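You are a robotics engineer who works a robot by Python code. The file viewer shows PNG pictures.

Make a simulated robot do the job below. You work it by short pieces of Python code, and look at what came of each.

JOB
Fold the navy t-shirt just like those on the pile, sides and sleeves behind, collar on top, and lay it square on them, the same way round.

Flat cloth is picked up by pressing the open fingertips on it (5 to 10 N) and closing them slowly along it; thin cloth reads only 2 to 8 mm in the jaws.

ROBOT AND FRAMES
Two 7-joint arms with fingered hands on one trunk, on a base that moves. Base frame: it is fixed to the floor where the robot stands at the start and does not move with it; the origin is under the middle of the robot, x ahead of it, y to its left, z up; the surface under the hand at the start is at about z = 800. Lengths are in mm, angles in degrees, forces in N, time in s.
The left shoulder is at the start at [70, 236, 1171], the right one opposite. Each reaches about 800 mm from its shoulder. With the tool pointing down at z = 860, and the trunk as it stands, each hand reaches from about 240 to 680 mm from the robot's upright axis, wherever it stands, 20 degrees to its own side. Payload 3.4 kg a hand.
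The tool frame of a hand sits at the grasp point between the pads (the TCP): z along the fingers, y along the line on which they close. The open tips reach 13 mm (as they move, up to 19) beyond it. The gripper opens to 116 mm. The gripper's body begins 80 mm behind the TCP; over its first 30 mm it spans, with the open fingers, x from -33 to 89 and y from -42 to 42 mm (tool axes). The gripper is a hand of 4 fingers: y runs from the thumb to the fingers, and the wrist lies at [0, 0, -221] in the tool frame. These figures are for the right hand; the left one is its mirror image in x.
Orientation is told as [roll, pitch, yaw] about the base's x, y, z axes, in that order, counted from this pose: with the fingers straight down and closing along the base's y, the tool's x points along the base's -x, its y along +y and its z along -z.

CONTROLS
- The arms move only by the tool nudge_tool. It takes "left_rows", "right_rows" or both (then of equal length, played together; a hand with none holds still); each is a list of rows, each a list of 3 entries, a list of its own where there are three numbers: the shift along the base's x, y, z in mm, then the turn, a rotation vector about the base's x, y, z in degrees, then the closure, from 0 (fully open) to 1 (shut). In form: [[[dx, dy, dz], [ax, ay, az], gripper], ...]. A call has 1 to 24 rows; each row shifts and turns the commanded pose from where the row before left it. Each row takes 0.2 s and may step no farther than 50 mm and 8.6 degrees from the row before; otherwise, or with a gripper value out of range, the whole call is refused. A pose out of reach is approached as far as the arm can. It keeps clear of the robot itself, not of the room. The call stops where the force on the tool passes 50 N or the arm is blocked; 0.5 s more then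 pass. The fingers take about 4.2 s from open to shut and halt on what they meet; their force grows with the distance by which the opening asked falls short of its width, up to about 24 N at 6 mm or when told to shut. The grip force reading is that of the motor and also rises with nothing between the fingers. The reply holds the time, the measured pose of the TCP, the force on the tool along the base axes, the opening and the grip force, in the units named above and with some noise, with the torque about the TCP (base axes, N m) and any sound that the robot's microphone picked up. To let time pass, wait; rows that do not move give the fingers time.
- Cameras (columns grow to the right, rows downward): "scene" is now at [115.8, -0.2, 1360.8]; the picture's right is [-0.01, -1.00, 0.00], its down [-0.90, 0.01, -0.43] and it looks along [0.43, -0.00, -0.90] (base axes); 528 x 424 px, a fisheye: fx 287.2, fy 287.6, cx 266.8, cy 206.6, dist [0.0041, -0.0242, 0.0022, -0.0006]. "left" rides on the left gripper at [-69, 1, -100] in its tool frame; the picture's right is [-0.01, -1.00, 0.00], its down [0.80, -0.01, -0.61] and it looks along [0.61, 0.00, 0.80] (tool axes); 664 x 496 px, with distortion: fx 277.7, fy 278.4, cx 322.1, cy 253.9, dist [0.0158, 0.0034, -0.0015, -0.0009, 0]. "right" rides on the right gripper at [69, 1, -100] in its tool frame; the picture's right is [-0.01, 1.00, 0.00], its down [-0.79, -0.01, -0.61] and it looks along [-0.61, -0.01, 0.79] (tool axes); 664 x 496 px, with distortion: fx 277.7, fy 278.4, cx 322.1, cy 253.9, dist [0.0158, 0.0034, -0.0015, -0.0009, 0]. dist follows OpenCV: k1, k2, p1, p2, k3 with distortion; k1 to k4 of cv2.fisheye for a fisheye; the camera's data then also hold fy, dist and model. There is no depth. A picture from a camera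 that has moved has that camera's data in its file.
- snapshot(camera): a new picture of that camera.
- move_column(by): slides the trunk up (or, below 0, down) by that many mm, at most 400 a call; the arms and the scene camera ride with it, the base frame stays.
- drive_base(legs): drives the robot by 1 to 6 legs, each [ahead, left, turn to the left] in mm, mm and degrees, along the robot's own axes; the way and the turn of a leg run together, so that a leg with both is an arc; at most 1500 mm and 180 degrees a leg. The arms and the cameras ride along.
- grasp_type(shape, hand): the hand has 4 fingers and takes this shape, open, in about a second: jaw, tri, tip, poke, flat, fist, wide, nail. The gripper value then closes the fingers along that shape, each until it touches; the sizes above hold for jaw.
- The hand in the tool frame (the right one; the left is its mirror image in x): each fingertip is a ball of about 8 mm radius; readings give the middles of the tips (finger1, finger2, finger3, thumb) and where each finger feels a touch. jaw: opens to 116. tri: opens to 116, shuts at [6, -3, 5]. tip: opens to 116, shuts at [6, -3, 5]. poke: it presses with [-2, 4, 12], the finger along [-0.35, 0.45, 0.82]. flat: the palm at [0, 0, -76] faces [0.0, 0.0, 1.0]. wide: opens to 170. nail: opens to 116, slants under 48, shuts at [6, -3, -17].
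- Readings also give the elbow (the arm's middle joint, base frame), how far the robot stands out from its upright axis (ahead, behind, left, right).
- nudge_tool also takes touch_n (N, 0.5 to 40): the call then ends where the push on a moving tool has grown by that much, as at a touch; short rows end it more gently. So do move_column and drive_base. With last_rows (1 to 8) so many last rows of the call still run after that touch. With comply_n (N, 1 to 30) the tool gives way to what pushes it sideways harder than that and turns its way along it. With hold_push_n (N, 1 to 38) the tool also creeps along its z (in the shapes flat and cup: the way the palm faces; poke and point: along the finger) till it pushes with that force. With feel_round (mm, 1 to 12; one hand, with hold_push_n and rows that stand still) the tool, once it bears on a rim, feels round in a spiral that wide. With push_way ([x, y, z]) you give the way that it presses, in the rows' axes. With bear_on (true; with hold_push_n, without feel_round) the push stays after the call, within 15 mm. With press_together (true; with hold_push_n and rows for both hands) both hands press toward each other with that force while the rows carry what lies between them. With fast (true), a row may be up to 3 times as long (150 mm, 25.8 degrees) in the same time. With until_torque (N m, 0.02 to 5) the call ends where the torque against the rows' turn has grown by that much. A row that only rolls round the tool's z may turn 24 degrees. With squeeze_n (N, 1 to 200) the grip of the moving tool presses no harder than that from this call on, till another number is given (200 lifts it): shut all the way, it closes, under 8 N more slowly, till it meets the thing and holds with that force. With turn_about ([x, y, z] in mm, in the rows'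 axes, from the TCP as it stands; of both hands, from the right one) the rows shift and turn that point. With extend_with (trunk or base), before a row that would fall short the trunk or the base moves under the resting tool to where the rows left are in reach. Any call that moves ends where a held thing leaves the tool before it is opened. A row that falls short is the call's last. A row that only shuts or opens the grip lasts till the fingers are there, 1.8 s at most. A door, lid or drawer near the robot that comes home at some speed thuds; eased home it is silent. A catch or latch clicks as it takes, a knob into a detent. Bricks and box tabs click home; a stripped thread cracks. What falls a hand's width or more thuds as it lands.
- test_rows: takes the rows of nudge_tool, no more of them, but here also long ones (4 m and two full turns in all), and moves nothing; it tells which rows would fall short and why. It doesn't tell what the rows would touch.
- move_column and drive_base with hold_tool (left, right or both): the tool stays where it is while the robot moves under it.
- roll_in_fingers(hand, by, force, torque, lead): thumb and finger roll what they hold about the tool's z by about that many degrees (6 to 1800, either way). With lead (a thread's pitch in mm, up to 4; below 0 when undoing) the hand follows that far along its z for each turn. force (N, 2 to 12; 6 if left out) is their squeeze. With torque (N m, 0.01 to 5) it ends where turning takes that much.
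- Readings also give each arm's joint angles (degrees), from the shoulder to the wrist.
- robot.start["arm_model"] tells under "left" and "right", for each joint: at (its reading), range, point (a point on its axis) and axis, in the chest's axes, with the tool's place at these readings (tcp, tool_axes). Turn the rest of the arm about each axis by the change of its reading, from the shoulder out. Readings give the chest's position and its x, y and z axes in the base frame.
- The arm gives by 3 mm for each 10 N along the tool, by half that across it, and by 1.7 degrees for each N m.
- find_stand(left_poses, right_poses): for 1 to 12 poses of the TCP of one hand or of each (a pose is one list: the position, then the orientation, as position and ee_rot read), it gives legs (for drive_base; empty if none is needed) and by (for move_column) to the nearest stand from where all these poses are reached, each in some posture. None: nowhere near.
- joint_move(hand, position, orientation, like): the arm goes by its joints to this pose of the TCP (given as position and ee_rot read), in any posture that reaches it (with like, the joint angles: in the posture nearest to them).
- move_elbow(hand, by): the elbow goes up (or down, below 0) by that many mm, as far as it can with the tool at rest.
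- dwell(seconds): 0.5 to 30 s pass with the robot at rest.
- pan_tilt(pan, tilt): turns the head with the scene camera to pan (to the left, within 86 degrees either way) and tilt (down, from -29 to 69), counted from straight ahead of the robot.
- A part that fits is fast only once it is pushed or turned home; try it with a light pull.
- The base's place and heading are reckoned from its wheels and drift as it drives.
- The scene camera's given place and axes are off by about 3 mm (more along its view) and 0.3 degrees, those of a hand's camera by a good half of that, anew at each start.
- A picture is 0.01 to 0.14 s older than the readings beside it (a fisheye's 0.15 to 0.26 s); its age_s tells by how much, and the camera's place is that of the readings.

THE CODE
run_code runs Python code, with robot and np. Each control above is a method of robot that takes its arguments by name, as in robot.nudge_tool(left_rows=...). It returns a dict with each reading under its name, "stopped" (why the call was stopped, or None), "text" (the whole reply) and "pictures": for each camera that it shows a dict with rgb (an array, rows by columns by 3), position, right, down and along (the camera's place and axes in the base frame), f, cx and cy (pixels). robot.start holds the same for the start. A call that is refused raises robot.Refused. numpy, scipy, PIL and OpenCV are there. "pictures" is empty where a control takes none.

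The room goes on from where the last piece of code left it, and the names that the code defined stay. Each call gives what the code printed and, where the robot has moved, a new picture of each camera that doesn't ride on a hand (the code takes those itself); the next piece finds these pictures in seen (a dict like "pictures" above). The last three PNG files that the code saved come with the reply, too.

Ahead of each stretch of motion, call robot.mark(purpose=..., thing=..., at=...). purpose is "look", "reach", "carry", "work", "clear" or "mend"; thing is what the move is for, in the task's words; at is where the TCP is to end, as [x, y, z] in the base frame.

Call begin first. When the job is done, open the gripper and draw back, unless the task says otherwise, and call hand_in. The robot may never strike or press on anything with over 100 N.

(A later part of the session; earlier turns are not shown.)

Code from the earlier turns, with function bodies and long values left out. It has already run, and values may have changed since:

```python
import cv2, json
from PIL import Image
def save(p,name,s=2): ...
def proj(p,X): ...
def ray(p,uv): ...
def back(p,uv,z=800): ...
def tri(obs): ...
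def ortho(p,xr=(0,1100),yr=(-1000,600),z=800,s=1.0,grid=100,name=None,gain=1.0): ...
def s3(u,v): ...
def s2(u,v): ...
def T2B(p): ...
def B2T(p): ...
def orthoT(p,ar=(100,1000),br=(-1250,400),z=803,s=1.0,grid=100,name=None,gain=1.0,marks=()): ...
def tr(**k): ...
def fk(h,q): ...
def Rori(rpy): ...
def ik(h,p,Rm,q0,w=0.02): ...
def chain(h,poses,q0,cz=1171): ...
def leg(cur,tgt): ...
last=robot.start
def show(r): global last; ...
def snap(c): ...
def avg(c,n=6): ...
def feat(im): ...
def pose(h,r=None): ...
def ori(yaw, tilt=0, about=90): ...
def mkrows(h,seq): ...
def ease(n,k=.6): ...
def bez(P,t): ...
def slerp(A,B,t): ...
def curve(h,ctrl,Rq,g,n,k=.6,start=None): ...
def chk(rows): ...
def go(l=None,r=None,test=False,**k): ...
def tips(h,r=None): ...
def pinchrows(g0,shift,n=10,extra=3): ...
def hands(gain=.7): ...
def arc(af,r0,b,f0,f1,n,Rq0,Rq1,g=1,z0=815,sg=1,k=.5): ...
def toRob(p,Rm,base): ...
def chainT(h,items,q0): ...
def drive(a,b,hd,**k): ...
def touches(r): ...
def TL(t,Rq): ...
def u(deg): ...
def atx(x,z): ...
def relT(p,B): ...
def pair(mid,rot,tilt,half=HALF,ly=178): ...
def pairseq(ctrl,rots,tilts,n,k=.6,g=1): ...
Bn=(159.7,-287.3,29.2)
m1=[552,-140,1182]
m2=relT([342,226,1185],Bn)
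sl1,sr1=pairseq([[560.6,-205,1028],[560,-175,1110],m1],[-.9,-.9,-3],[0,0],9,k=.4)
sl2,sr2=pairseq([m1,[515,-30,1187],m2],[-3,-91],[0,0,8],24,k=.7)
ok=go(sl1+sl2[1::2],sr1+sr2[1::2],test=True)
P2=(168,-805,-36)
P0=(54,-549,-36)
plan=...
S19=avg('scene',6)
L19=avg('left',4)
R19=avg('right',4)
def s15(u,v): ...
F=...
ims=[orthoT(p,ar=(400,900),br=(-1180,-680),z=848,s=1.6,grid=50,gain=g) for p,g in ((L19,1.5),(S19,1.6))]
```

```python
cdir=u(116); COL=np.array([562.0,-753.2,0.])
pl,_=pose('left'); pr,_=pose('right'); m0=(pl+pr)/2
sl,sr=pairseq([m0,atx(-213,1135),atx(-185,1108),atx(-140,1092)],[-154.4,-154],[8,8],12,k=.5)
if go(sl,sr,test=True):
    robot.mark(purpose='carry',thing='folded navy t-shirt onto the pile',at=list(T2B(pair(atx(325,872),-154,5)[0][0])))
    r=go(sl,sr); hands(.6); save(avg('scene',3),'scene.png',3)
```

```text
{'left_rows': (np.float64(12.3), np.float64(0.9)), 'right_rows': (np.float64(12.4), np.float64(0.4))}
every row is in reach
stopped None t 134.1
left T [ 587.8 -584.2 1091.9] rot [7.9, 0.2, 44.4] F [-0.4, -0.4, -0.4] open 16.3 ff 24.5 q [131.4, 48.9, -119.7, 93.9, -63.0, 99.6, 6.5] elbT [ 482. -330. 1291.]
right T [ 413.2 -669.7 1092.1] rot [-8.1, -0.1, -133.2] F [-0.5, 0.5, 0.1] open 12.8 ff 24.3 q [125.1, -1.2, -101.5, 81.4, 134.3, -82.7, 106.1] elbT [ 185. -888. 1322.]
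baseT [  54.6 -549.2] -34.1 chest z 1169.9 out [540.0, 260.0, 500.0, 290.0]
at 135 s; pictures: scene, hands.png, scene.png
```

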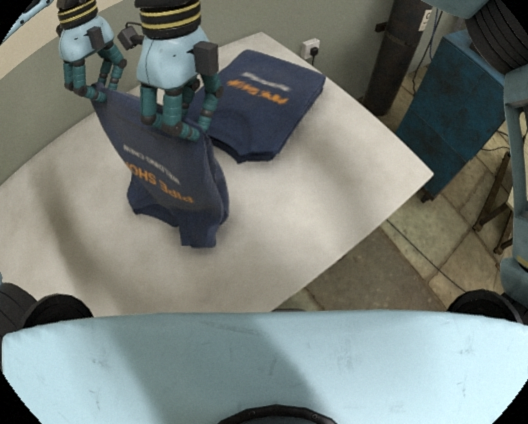

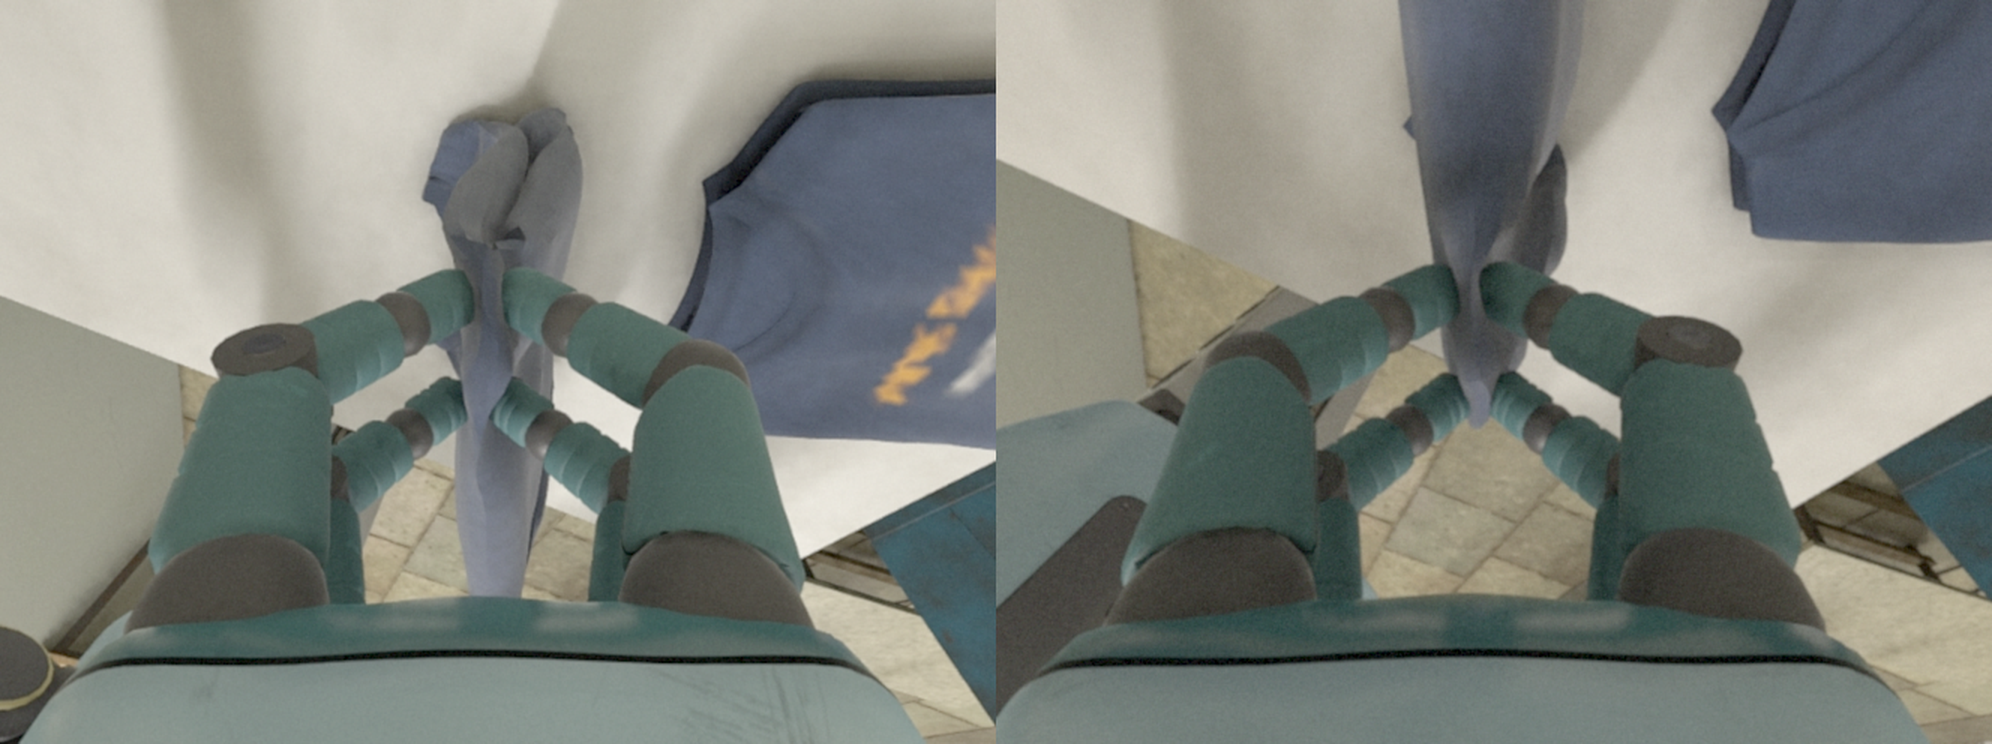

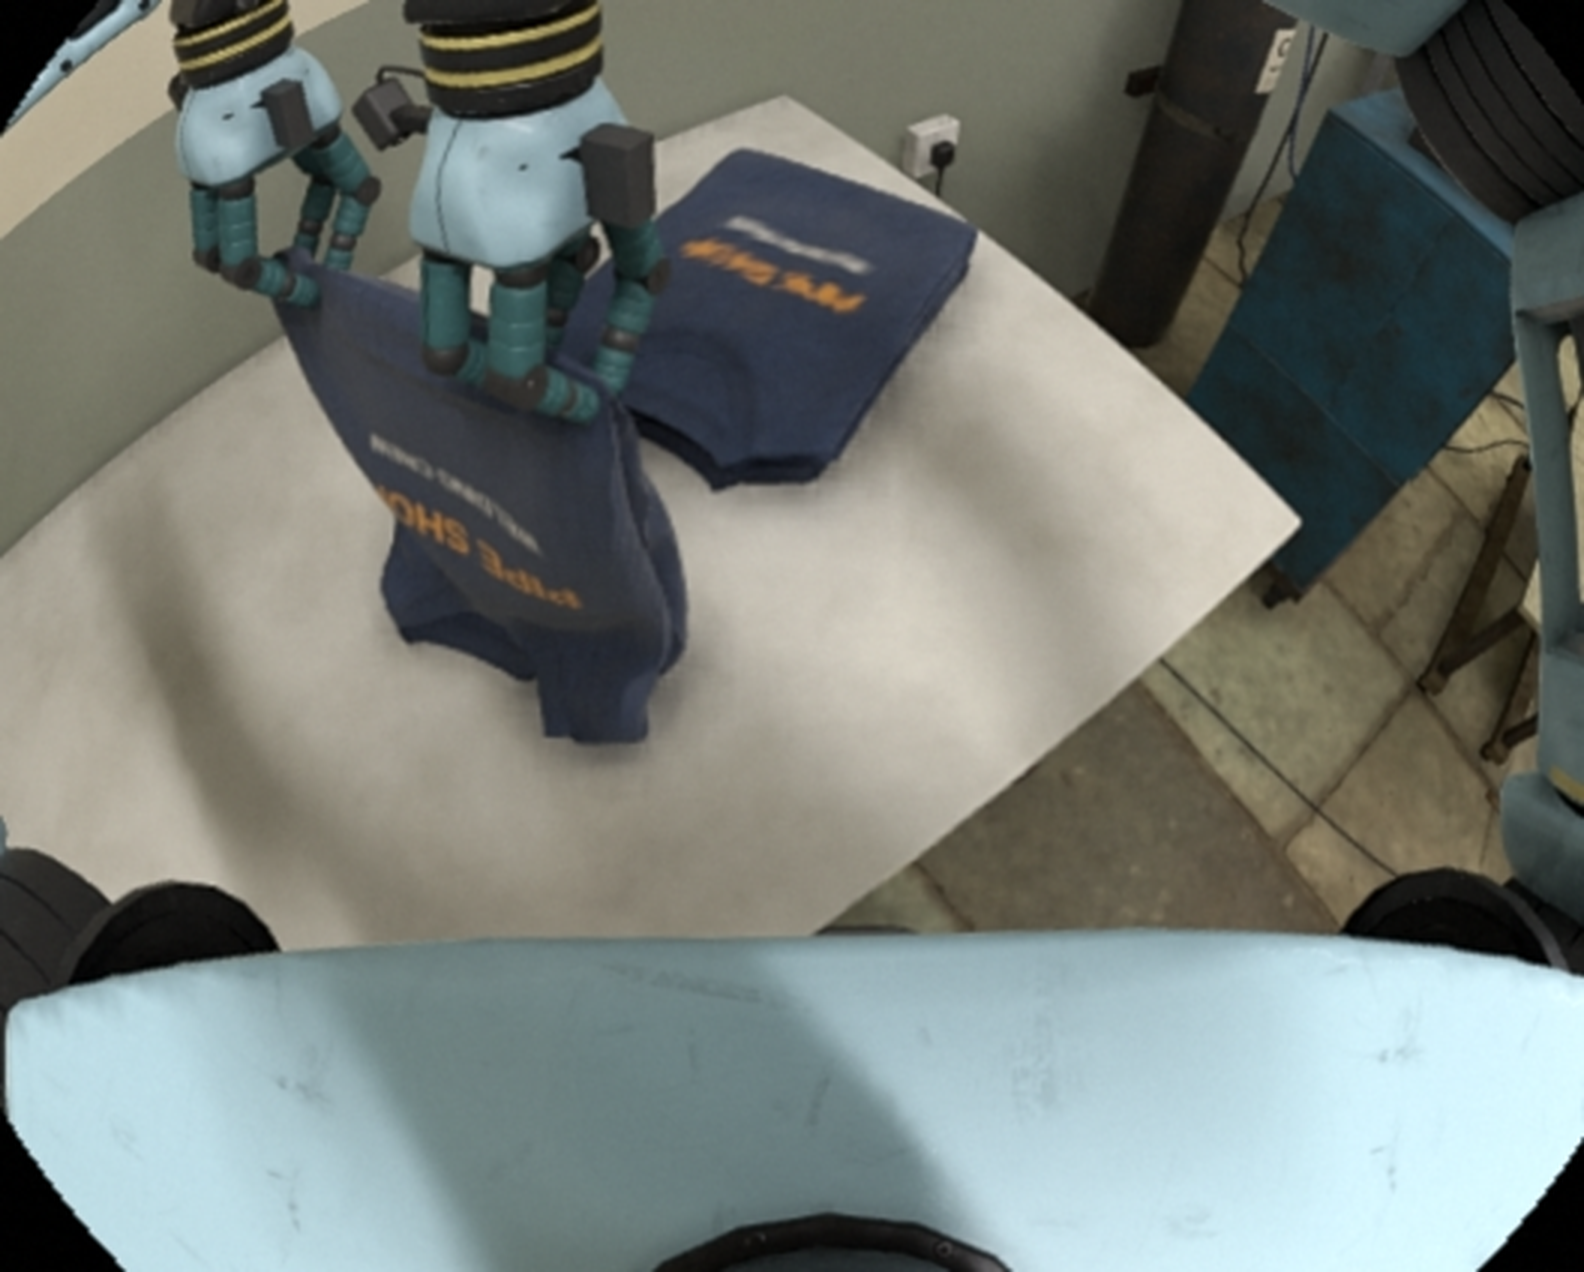

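```python
r=drive(175,-797,-34.1,touch_n=15)
L20,R20=hands(.6); S20=avg('scene',4); save(S20,'scene.png',3)
pl,_=pose('left'); pr,_=pose('right'); m0=(pl+pr)/2; wdir=u(26)
print('x',-(m0-COL)@cdir,'w',(m0-COL)@wdir)
```

```text
stopped None t 140.6
left T [ 706.6 -830.7 1092. ] rot [7.9, 0.3, 44.6] F [-0.5, -0.3, -0.8] open 16.3 ff 24.3 q [131.4, 48.9, -119.7, 93.8, -63.0, 99.6, 6.6] elbT [ 600. -577. 1291.]
right T [ 531.  -916.2 1091.9] rot [-8.0, 0.0, -133.2] F [-0.1, 0.2, -0.1] open 12.8 ff 23.8 q [125.1, -1.2, -101.5, 81.6, 134.2, -82.5, 106.2] elbT [  304. -1136.  1322.]
baseT [ 171.8 -796.4] -34.4 chest z 1169.9 out [540.0, 260.0, 500.0, 290.0]
x 132.9923121128979 w -1.6758186704259523
at 141 s; pictures: scene, hands.png, scene.png
```

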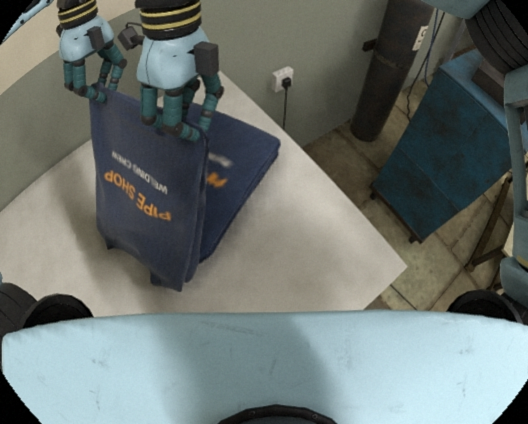

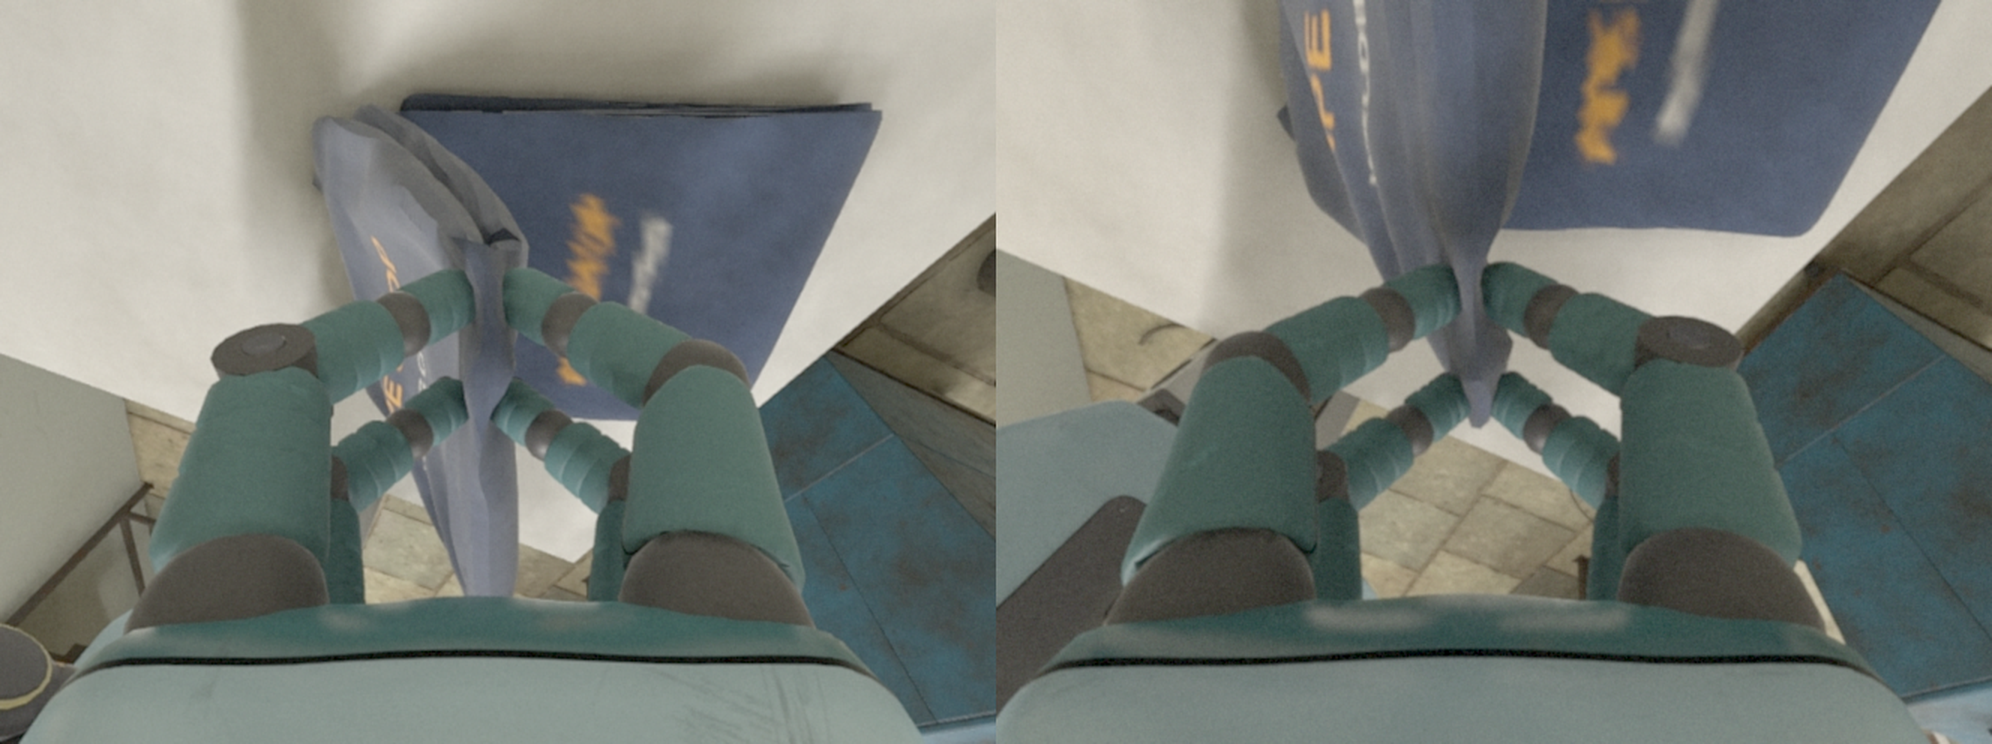

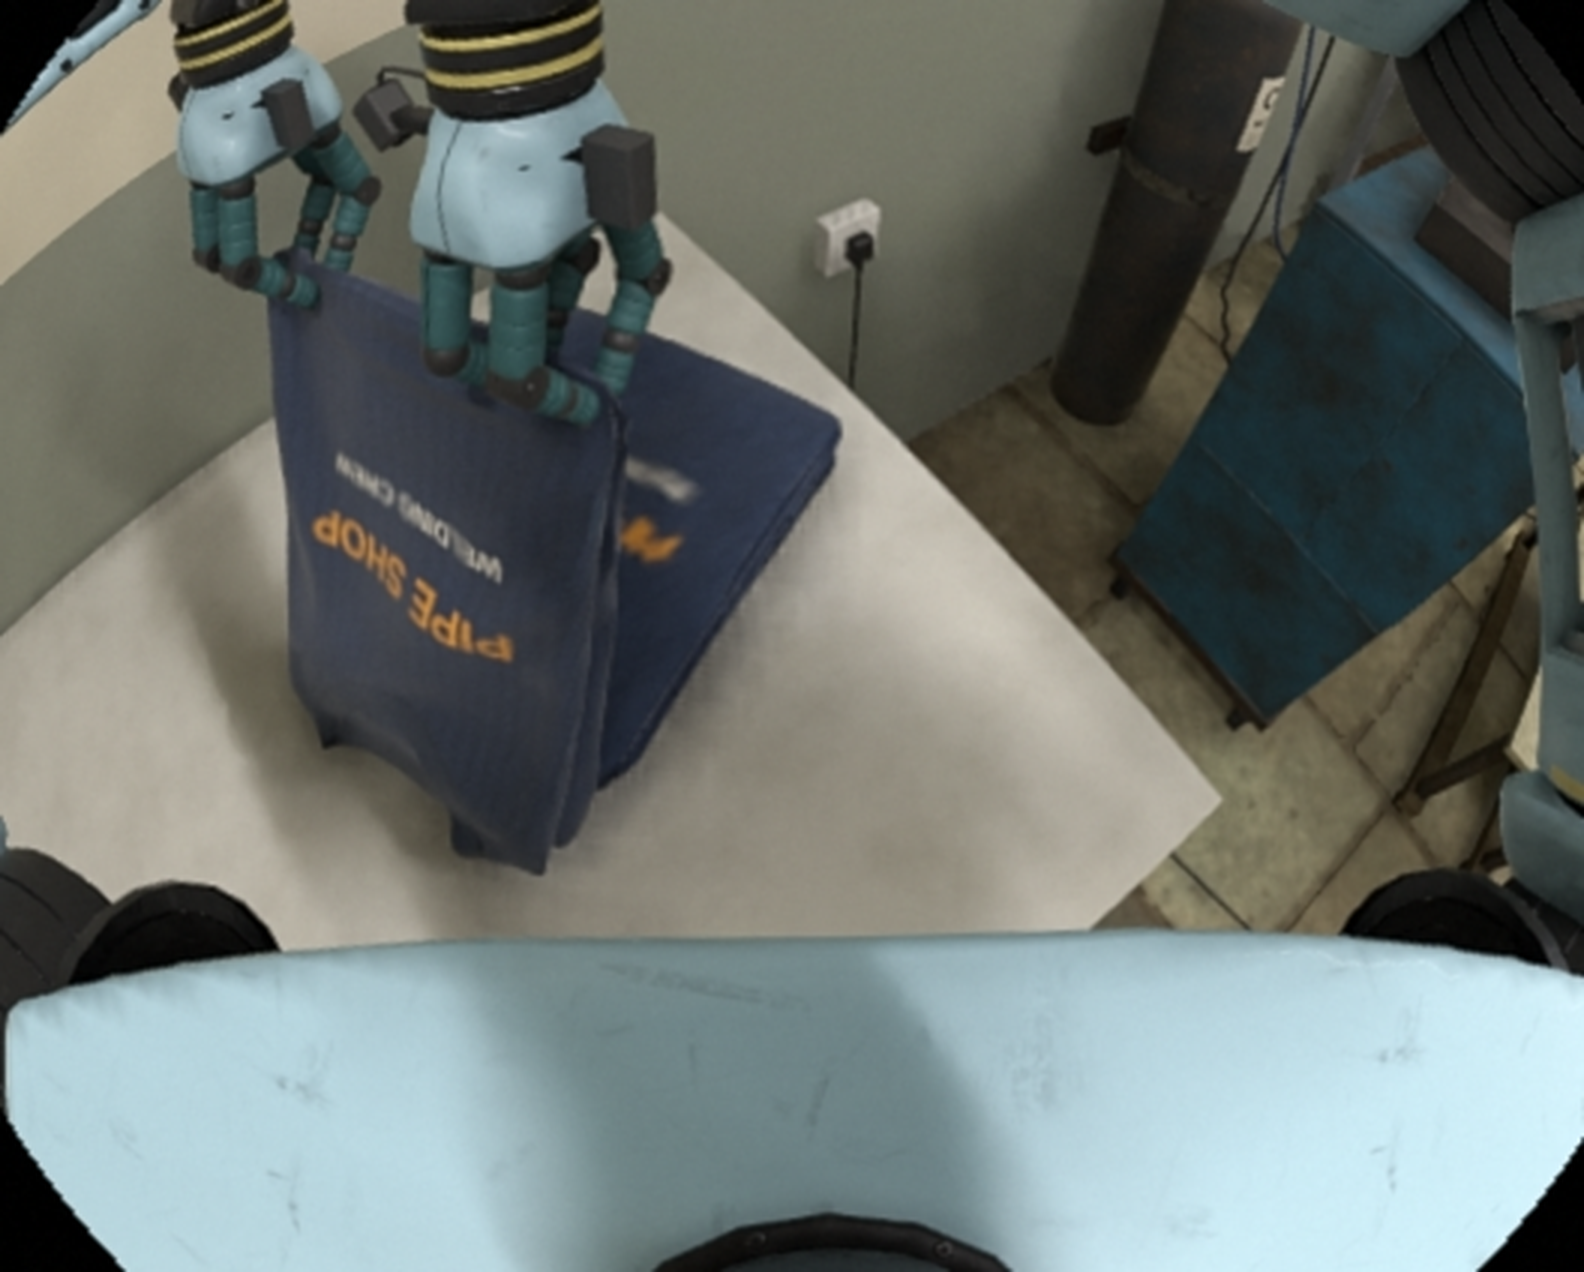

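```python
RP=np.array([-cdir,np.cross([0,0,1],-cdir),[0,0,1]]).T   # pile axes in T: x toward the fold end, y to the far side
def T2P(p): return (np.asarray(p,float)-COL)@RP
def P2T(p): return np.asarray(p,float)@RP.T+COL
def orthoP(p,z=846,xr=(-120,460),yr=(-230,230),s=1.6,gain=1.5,grid=50,marks=()):
    q=dict(p); q['position']=T2P(B2T(p['position']))
    for k in ('right','down','along'): q[k]=B2T(p[k])@RP
    im=ortho(q,xr,yr,z,s,grid,None,gain)
    for m in marks: cv2.circle(im,(int((yr[1]-m[1])*s),int((xr[1]-m[0])*s)),4,(0,255,0),1)
    return im
L20=avg('left',4); R20=avg('right',4)
X,e=tri([(S20,s3(841,424)),(R20,s15(1806-996,235))]); print(np.round(T2P(B2T(X)),1),e)
X,e=tri([(S20,s3(680,543)),(R20,s15(1612-996,158))]); print('print',np.round(T2P(B2T(X)),1),e)
Image.fromarray(np.hstack([orthoP(p,s=1.4) for p in (L20,R20,S20)])).save('pile.png')
Image.fromarray(orthoP(S19,s=1.4)).save('o.png')
```

```text
[ 345.8 -137.8  843.8] [array([-0.1,  0.1]), array([0.4, 0.1])]
print [196.6 -88.8 844. ] [array([-0.5,  0.3]), array([0.9, 0.6])]
at 141 s; pictures: pile.png, o.png
```

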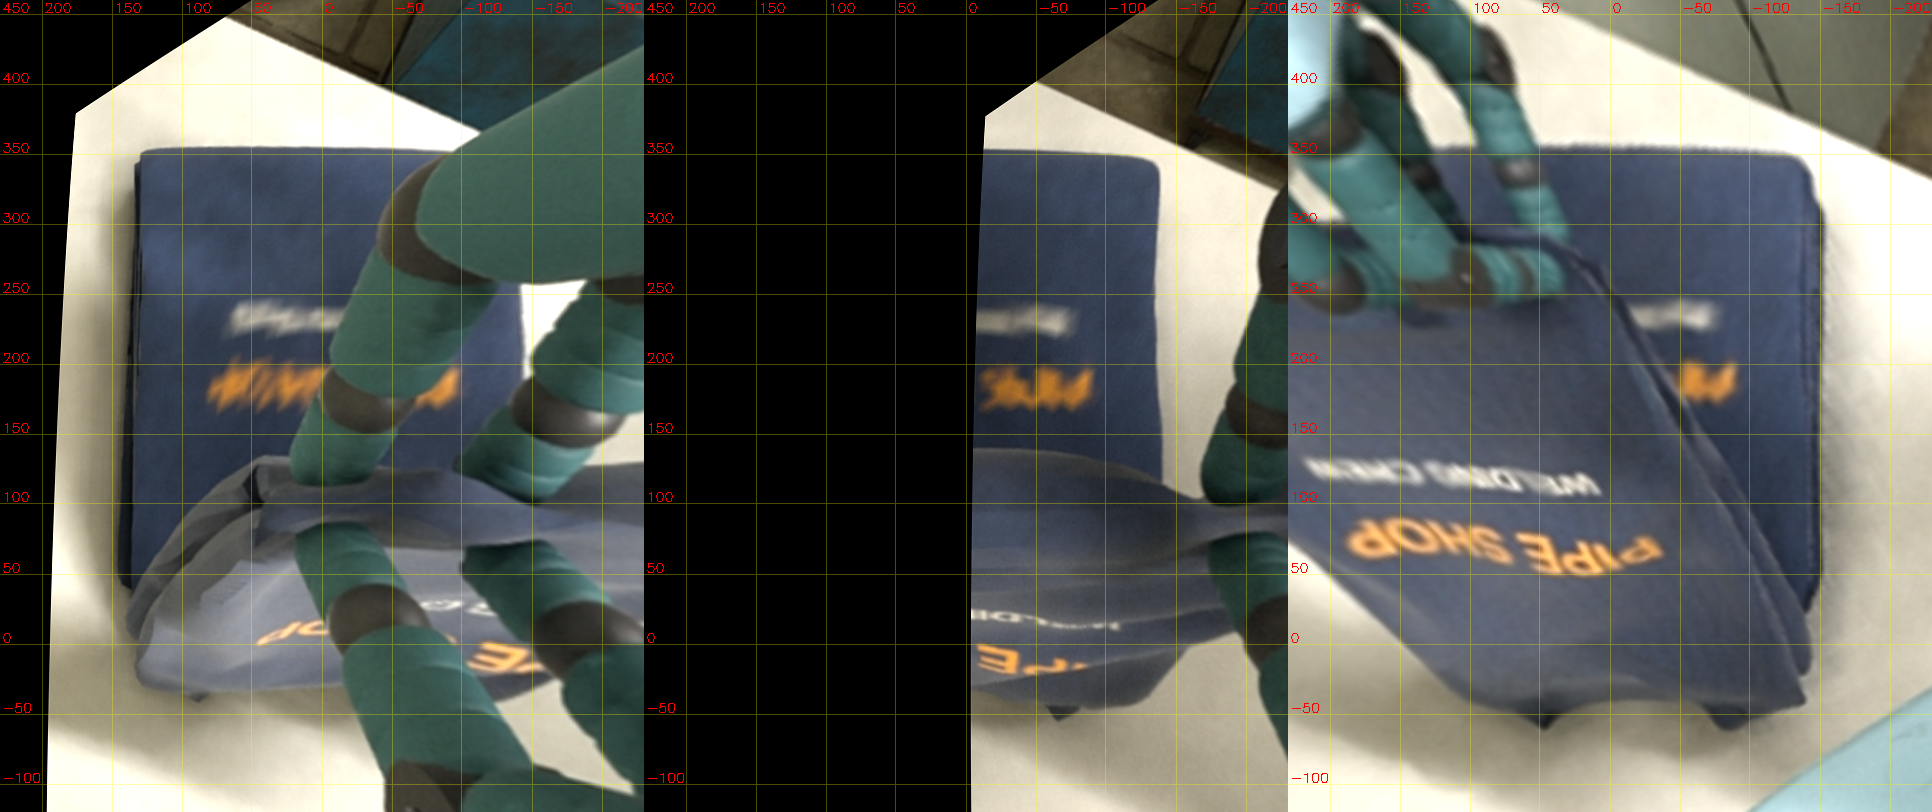

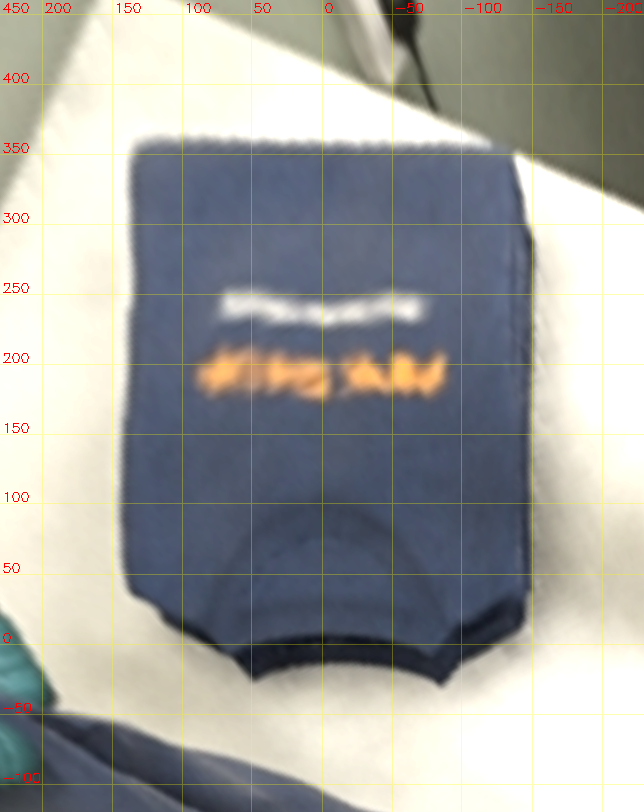

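```python
sl,sr=pairseq([m0,P2T([205,-3,1010]),P2T([255,-4,915]),P2T([300,-4,882])],[-154,-154],[8,8,5],18,k=.5)
if go(sl,sr,test=True):
    r=go(sl,sr); L21,R21=hands(.6); S21=avg('scene',4); save(S21,'scene.png',3)
    Image.fromarray(orthoP(S21,z=858,s=2,gain=1.7)).save('o.png')
```

```text
{'left_rows': (np.float64(20.2), np.float64(0.3)), 'right_rows': (np.float64(20.2), np.float64(0.3))}
every row is in reach
stopped None t 145.0
left T [ 776.3 -982.1  883.2] rot [5.0, -0.2, 44.9] F [-2.5, 1.3, 3.3] open 16.3 ff 23.9 q [94.8, 15.8, -118.5, 46.7, -68.1, 78.8, -4.8] elbT [ 614. -755. 1179.]
right T [  601.1 -1066.9   883.7] rot [-5.4, 0.0, -133.2] F [-2.4, 2.4, 4.1] open 12.5 ff 24.3 q [99.9, 1.3, -118.9, 65.2, 117.9, -69.4, 84.9] elbT [  333. -1173.  1203.]
baseT [ 171.7 -796.2] -34.4 chest z 1170.0 out [670.0, 260.0, 360.0, 300.0]
at 146 s; pictures: scene, hands.png, scene.png, o.png
```

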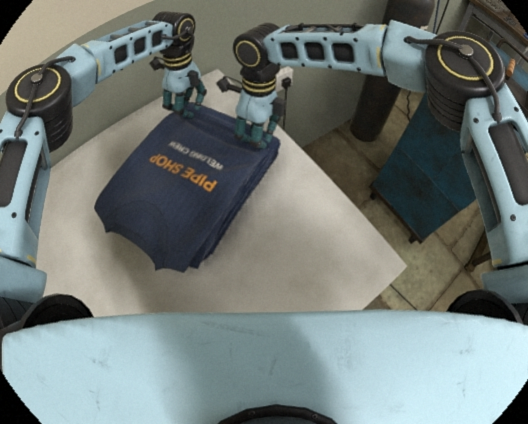

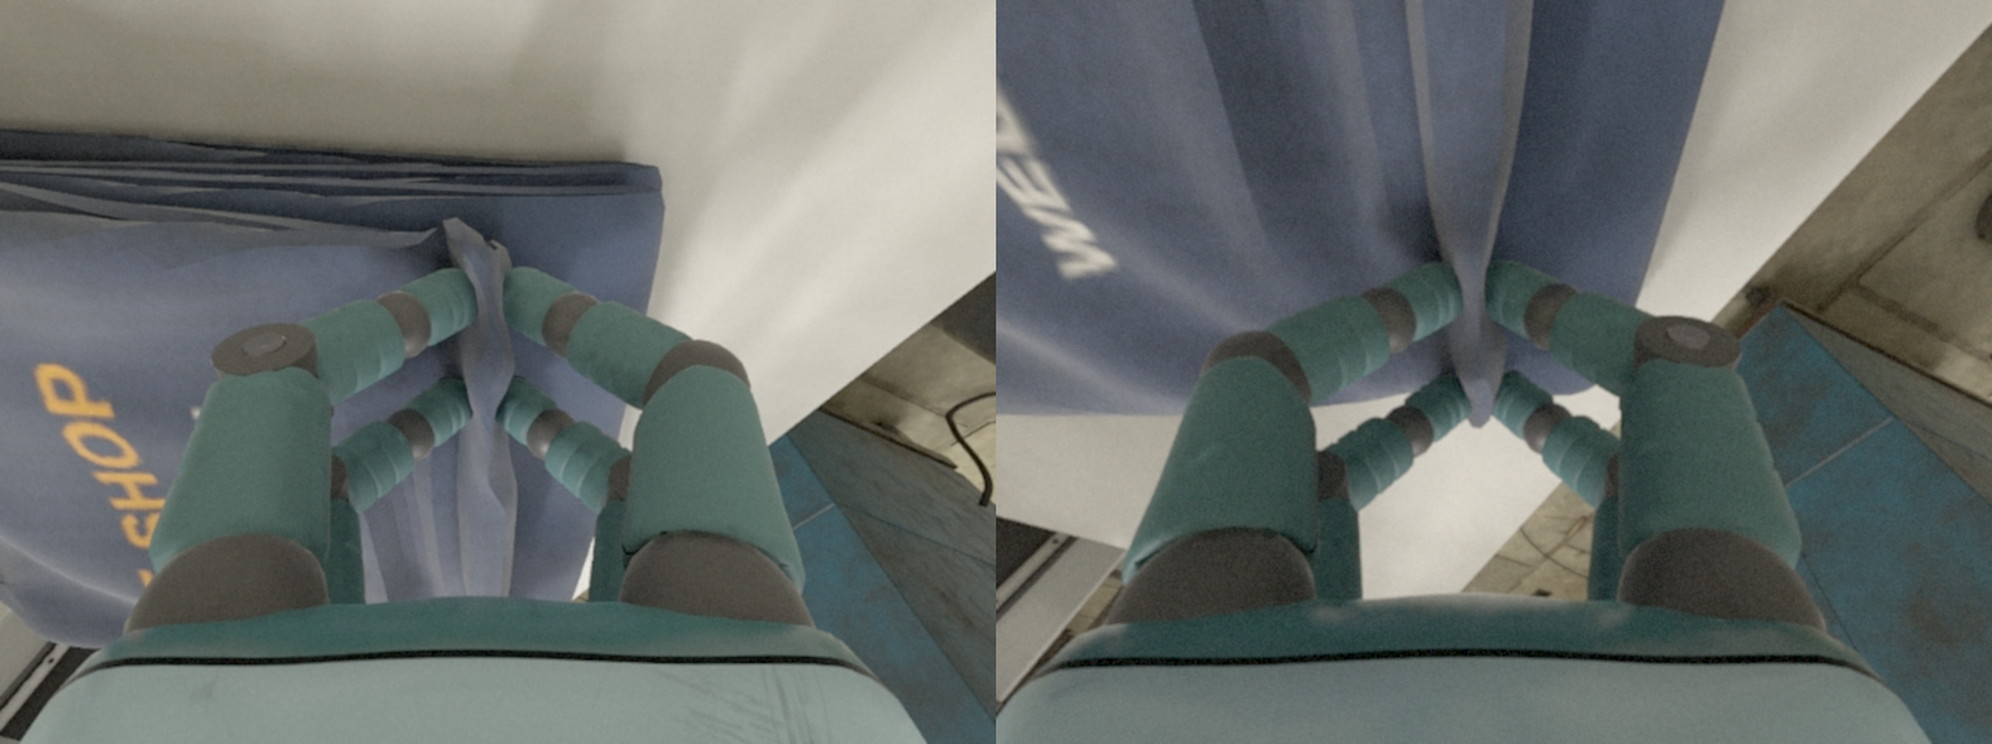

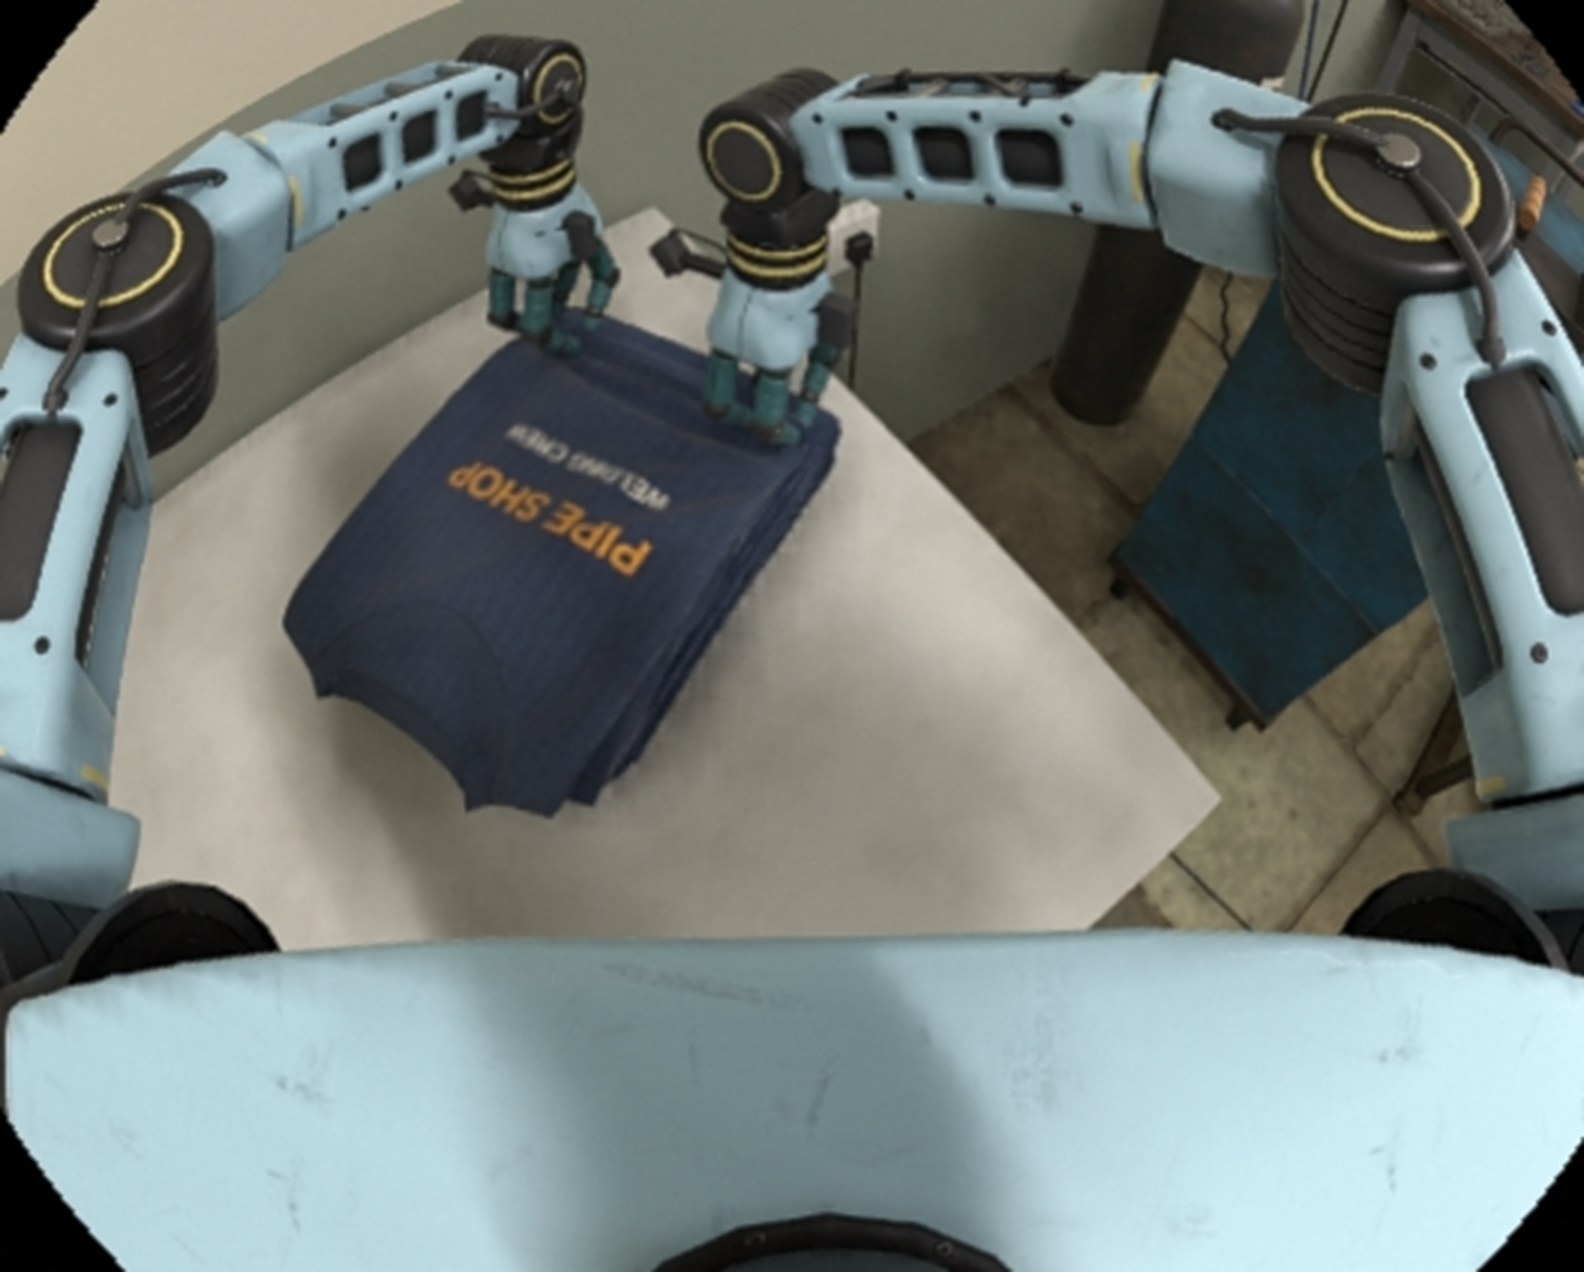

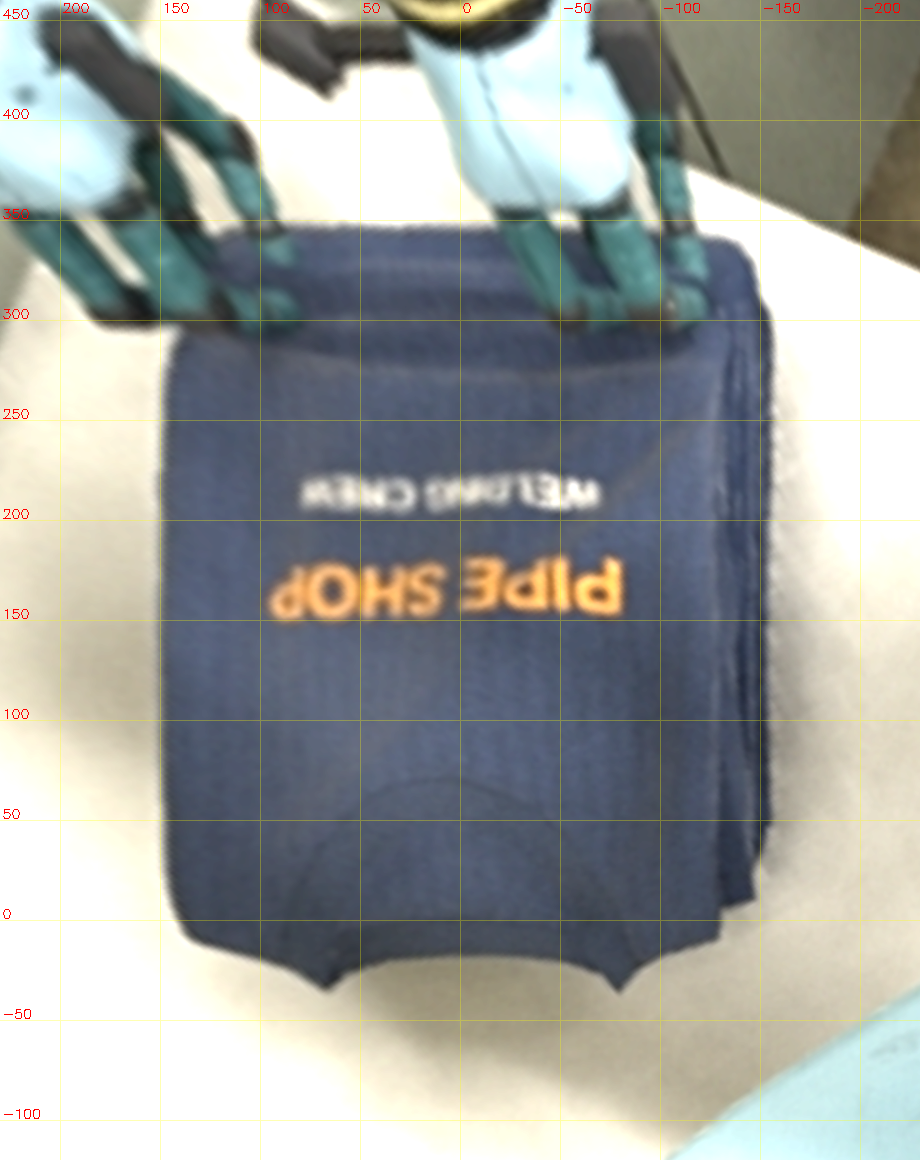

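```python
L21=avg('left',4); R21=avg('right',4)
X,e=tri([(S21,s3(447,484)),(L21,s15(38,368))]); print('P of SHOP',np.round(T2P(B2T(X)),1),e)
X,e=tri([(S21,s3(670,494)),(R21,s15(1112-996,266))]); print('W',np.round(T2P(B2T(X)),1),e)
print('cam',np.round(T2P(B2T(S21['position']))))
Image.fromarray(np.hstack([orthoP(p,s=1.4,z=z,gain=1.7) for p,z in ((L21,846),(R21,846),(S21,846))])).save('pile.png')
Image.fromarray(np.hstack([orthoP(p,s=1.4,z=z,gain=1.7) for p,z in ((L21,878),(R21,878),(S21,878))])).save('o.png')
print(robot.dwell.__doc__ if hasattr(robot.dwell,'__doc__') else '')
```

```text
P of SHOP [142.9  76.9 875.8] [array([0.1, 0. ]), array([-0.7, -0.2])]
W [205.9 -79.1 887.2] [array([-1.3, -0.1]), array([7.2, 5.2])]
cam [ -29. -314. 1360.]
None
at 149 s; pictures: pile.png, o.png
```

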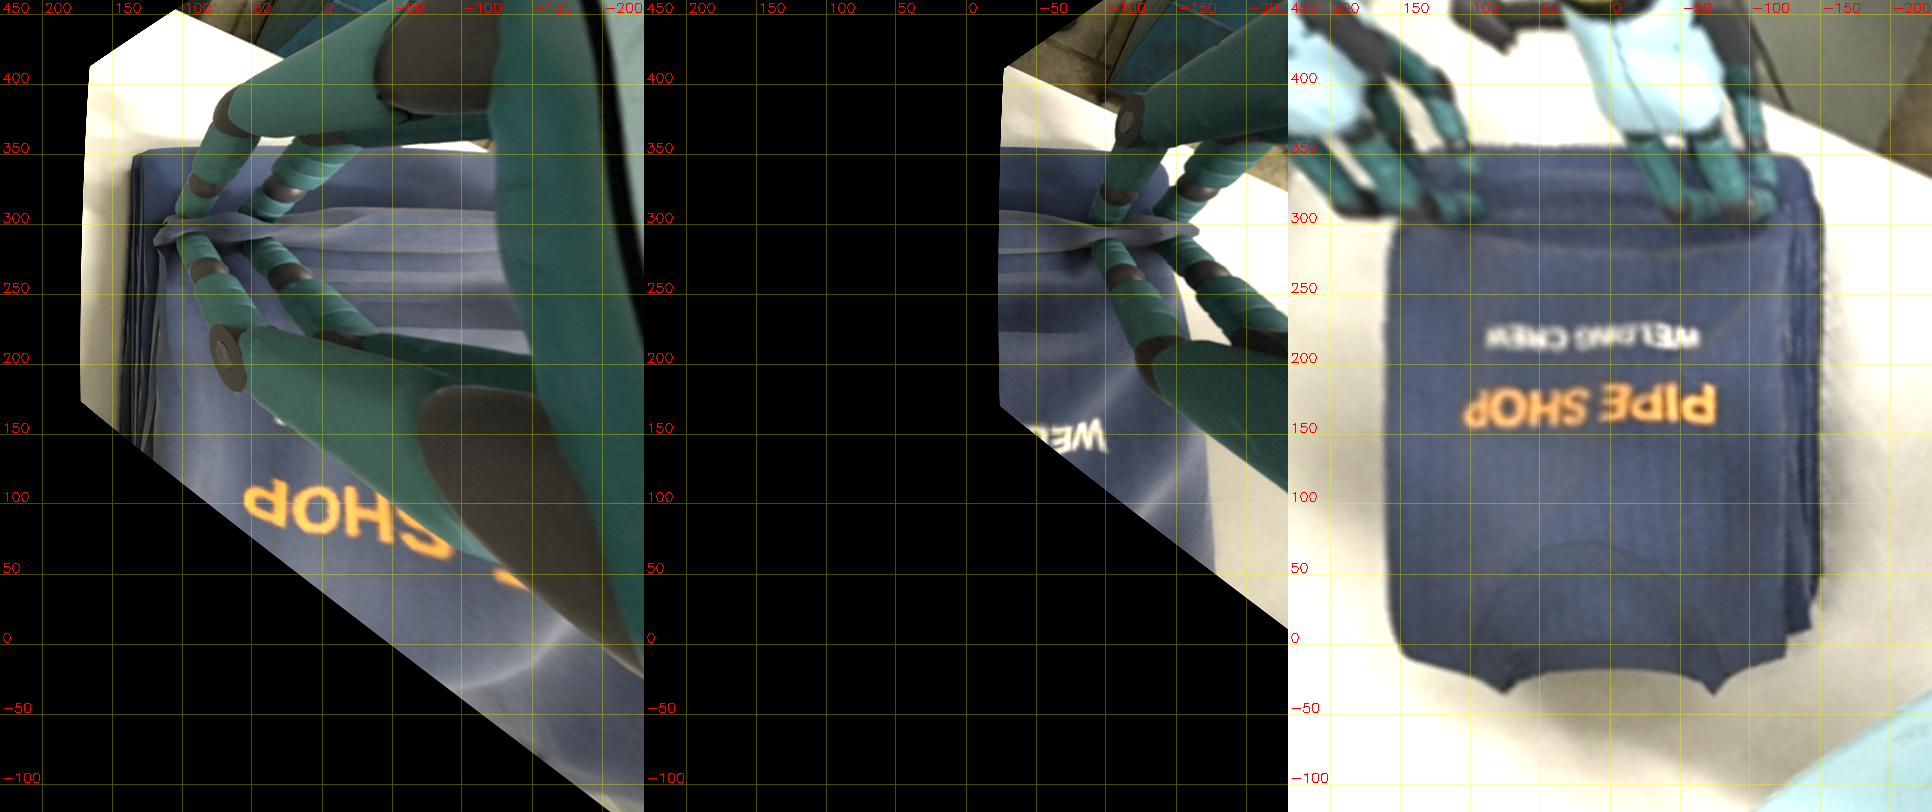

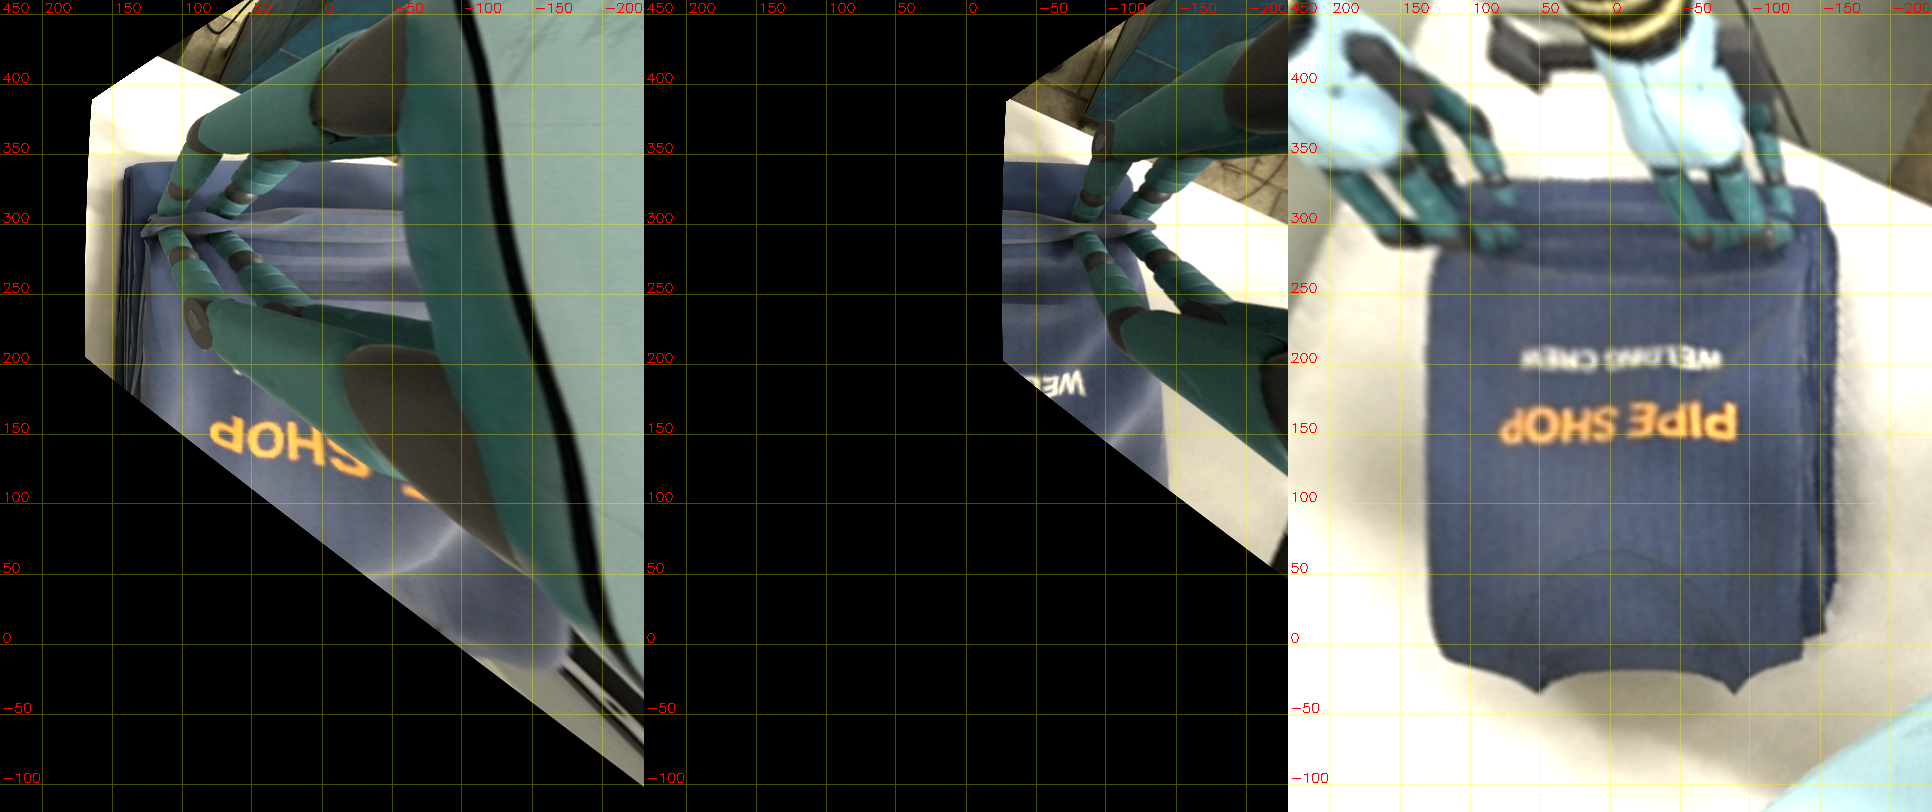

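```python
def hand_at(h,x,z,tilt,y=-3):
    a,b=pair(P2T([x,y,z]),-154,tilt); return a if h=='left' else b
path=[(301,888,5,6),(305,892,5,8),(311,893,4.5,10),(318,893,4,12),(324,892,3,13),(328,890,2,14)]
sl=[(*hand_at('left',x,z,tl),1) for x,z,tl,trr in path]; sr=[(*hand_at('right',x,z,trr),1) for x,z,tl,trr in path]
if go(sl,sr,test=True):
    r=go(sl,sr); S22=avg('scene',4); L22,R22=hands(.6)
    Image.fromarray(np.hstack([orthoP(S22,z=z,s=1.8,gain=1.7) for z in (846,875)])).save('o.png')
```

```text
{'left_rows': (np.float64(7.0), np.float64(1.0)), 'right_rows': (np.float64(7.0), np.float64(2.0))}
every row is in reach
stopped None t 154.6
left T [  792.1 -1007.6   889.1] rot [2.1, 0.1, 44.1] F [-1.8, 0.4, 0.2] open 16.0 ff 24.3 q [92.1, 9.6, -116.5, 33.8, -67.1, 79.4, -11.1] elbT [ 600. -782. 1167.]
right T [  617.1 -1092.6   887.8] rot [-13.5, -0.1, -133.4] F [-0.8, 0.5, 1.3] open 12.5 ff 23.6 q [93.5, -1.2, -114.5, 46.5, 123.0, -78.9, 71.2] elbT [  341. -1162.  1175.]
baseT [ 171.8 -796.4] -34.4 chest z 1169.8 out [690.0, 260.0, 330.0, 300.0]
at 155 s; pictures: scene, hands.png, o.png
```

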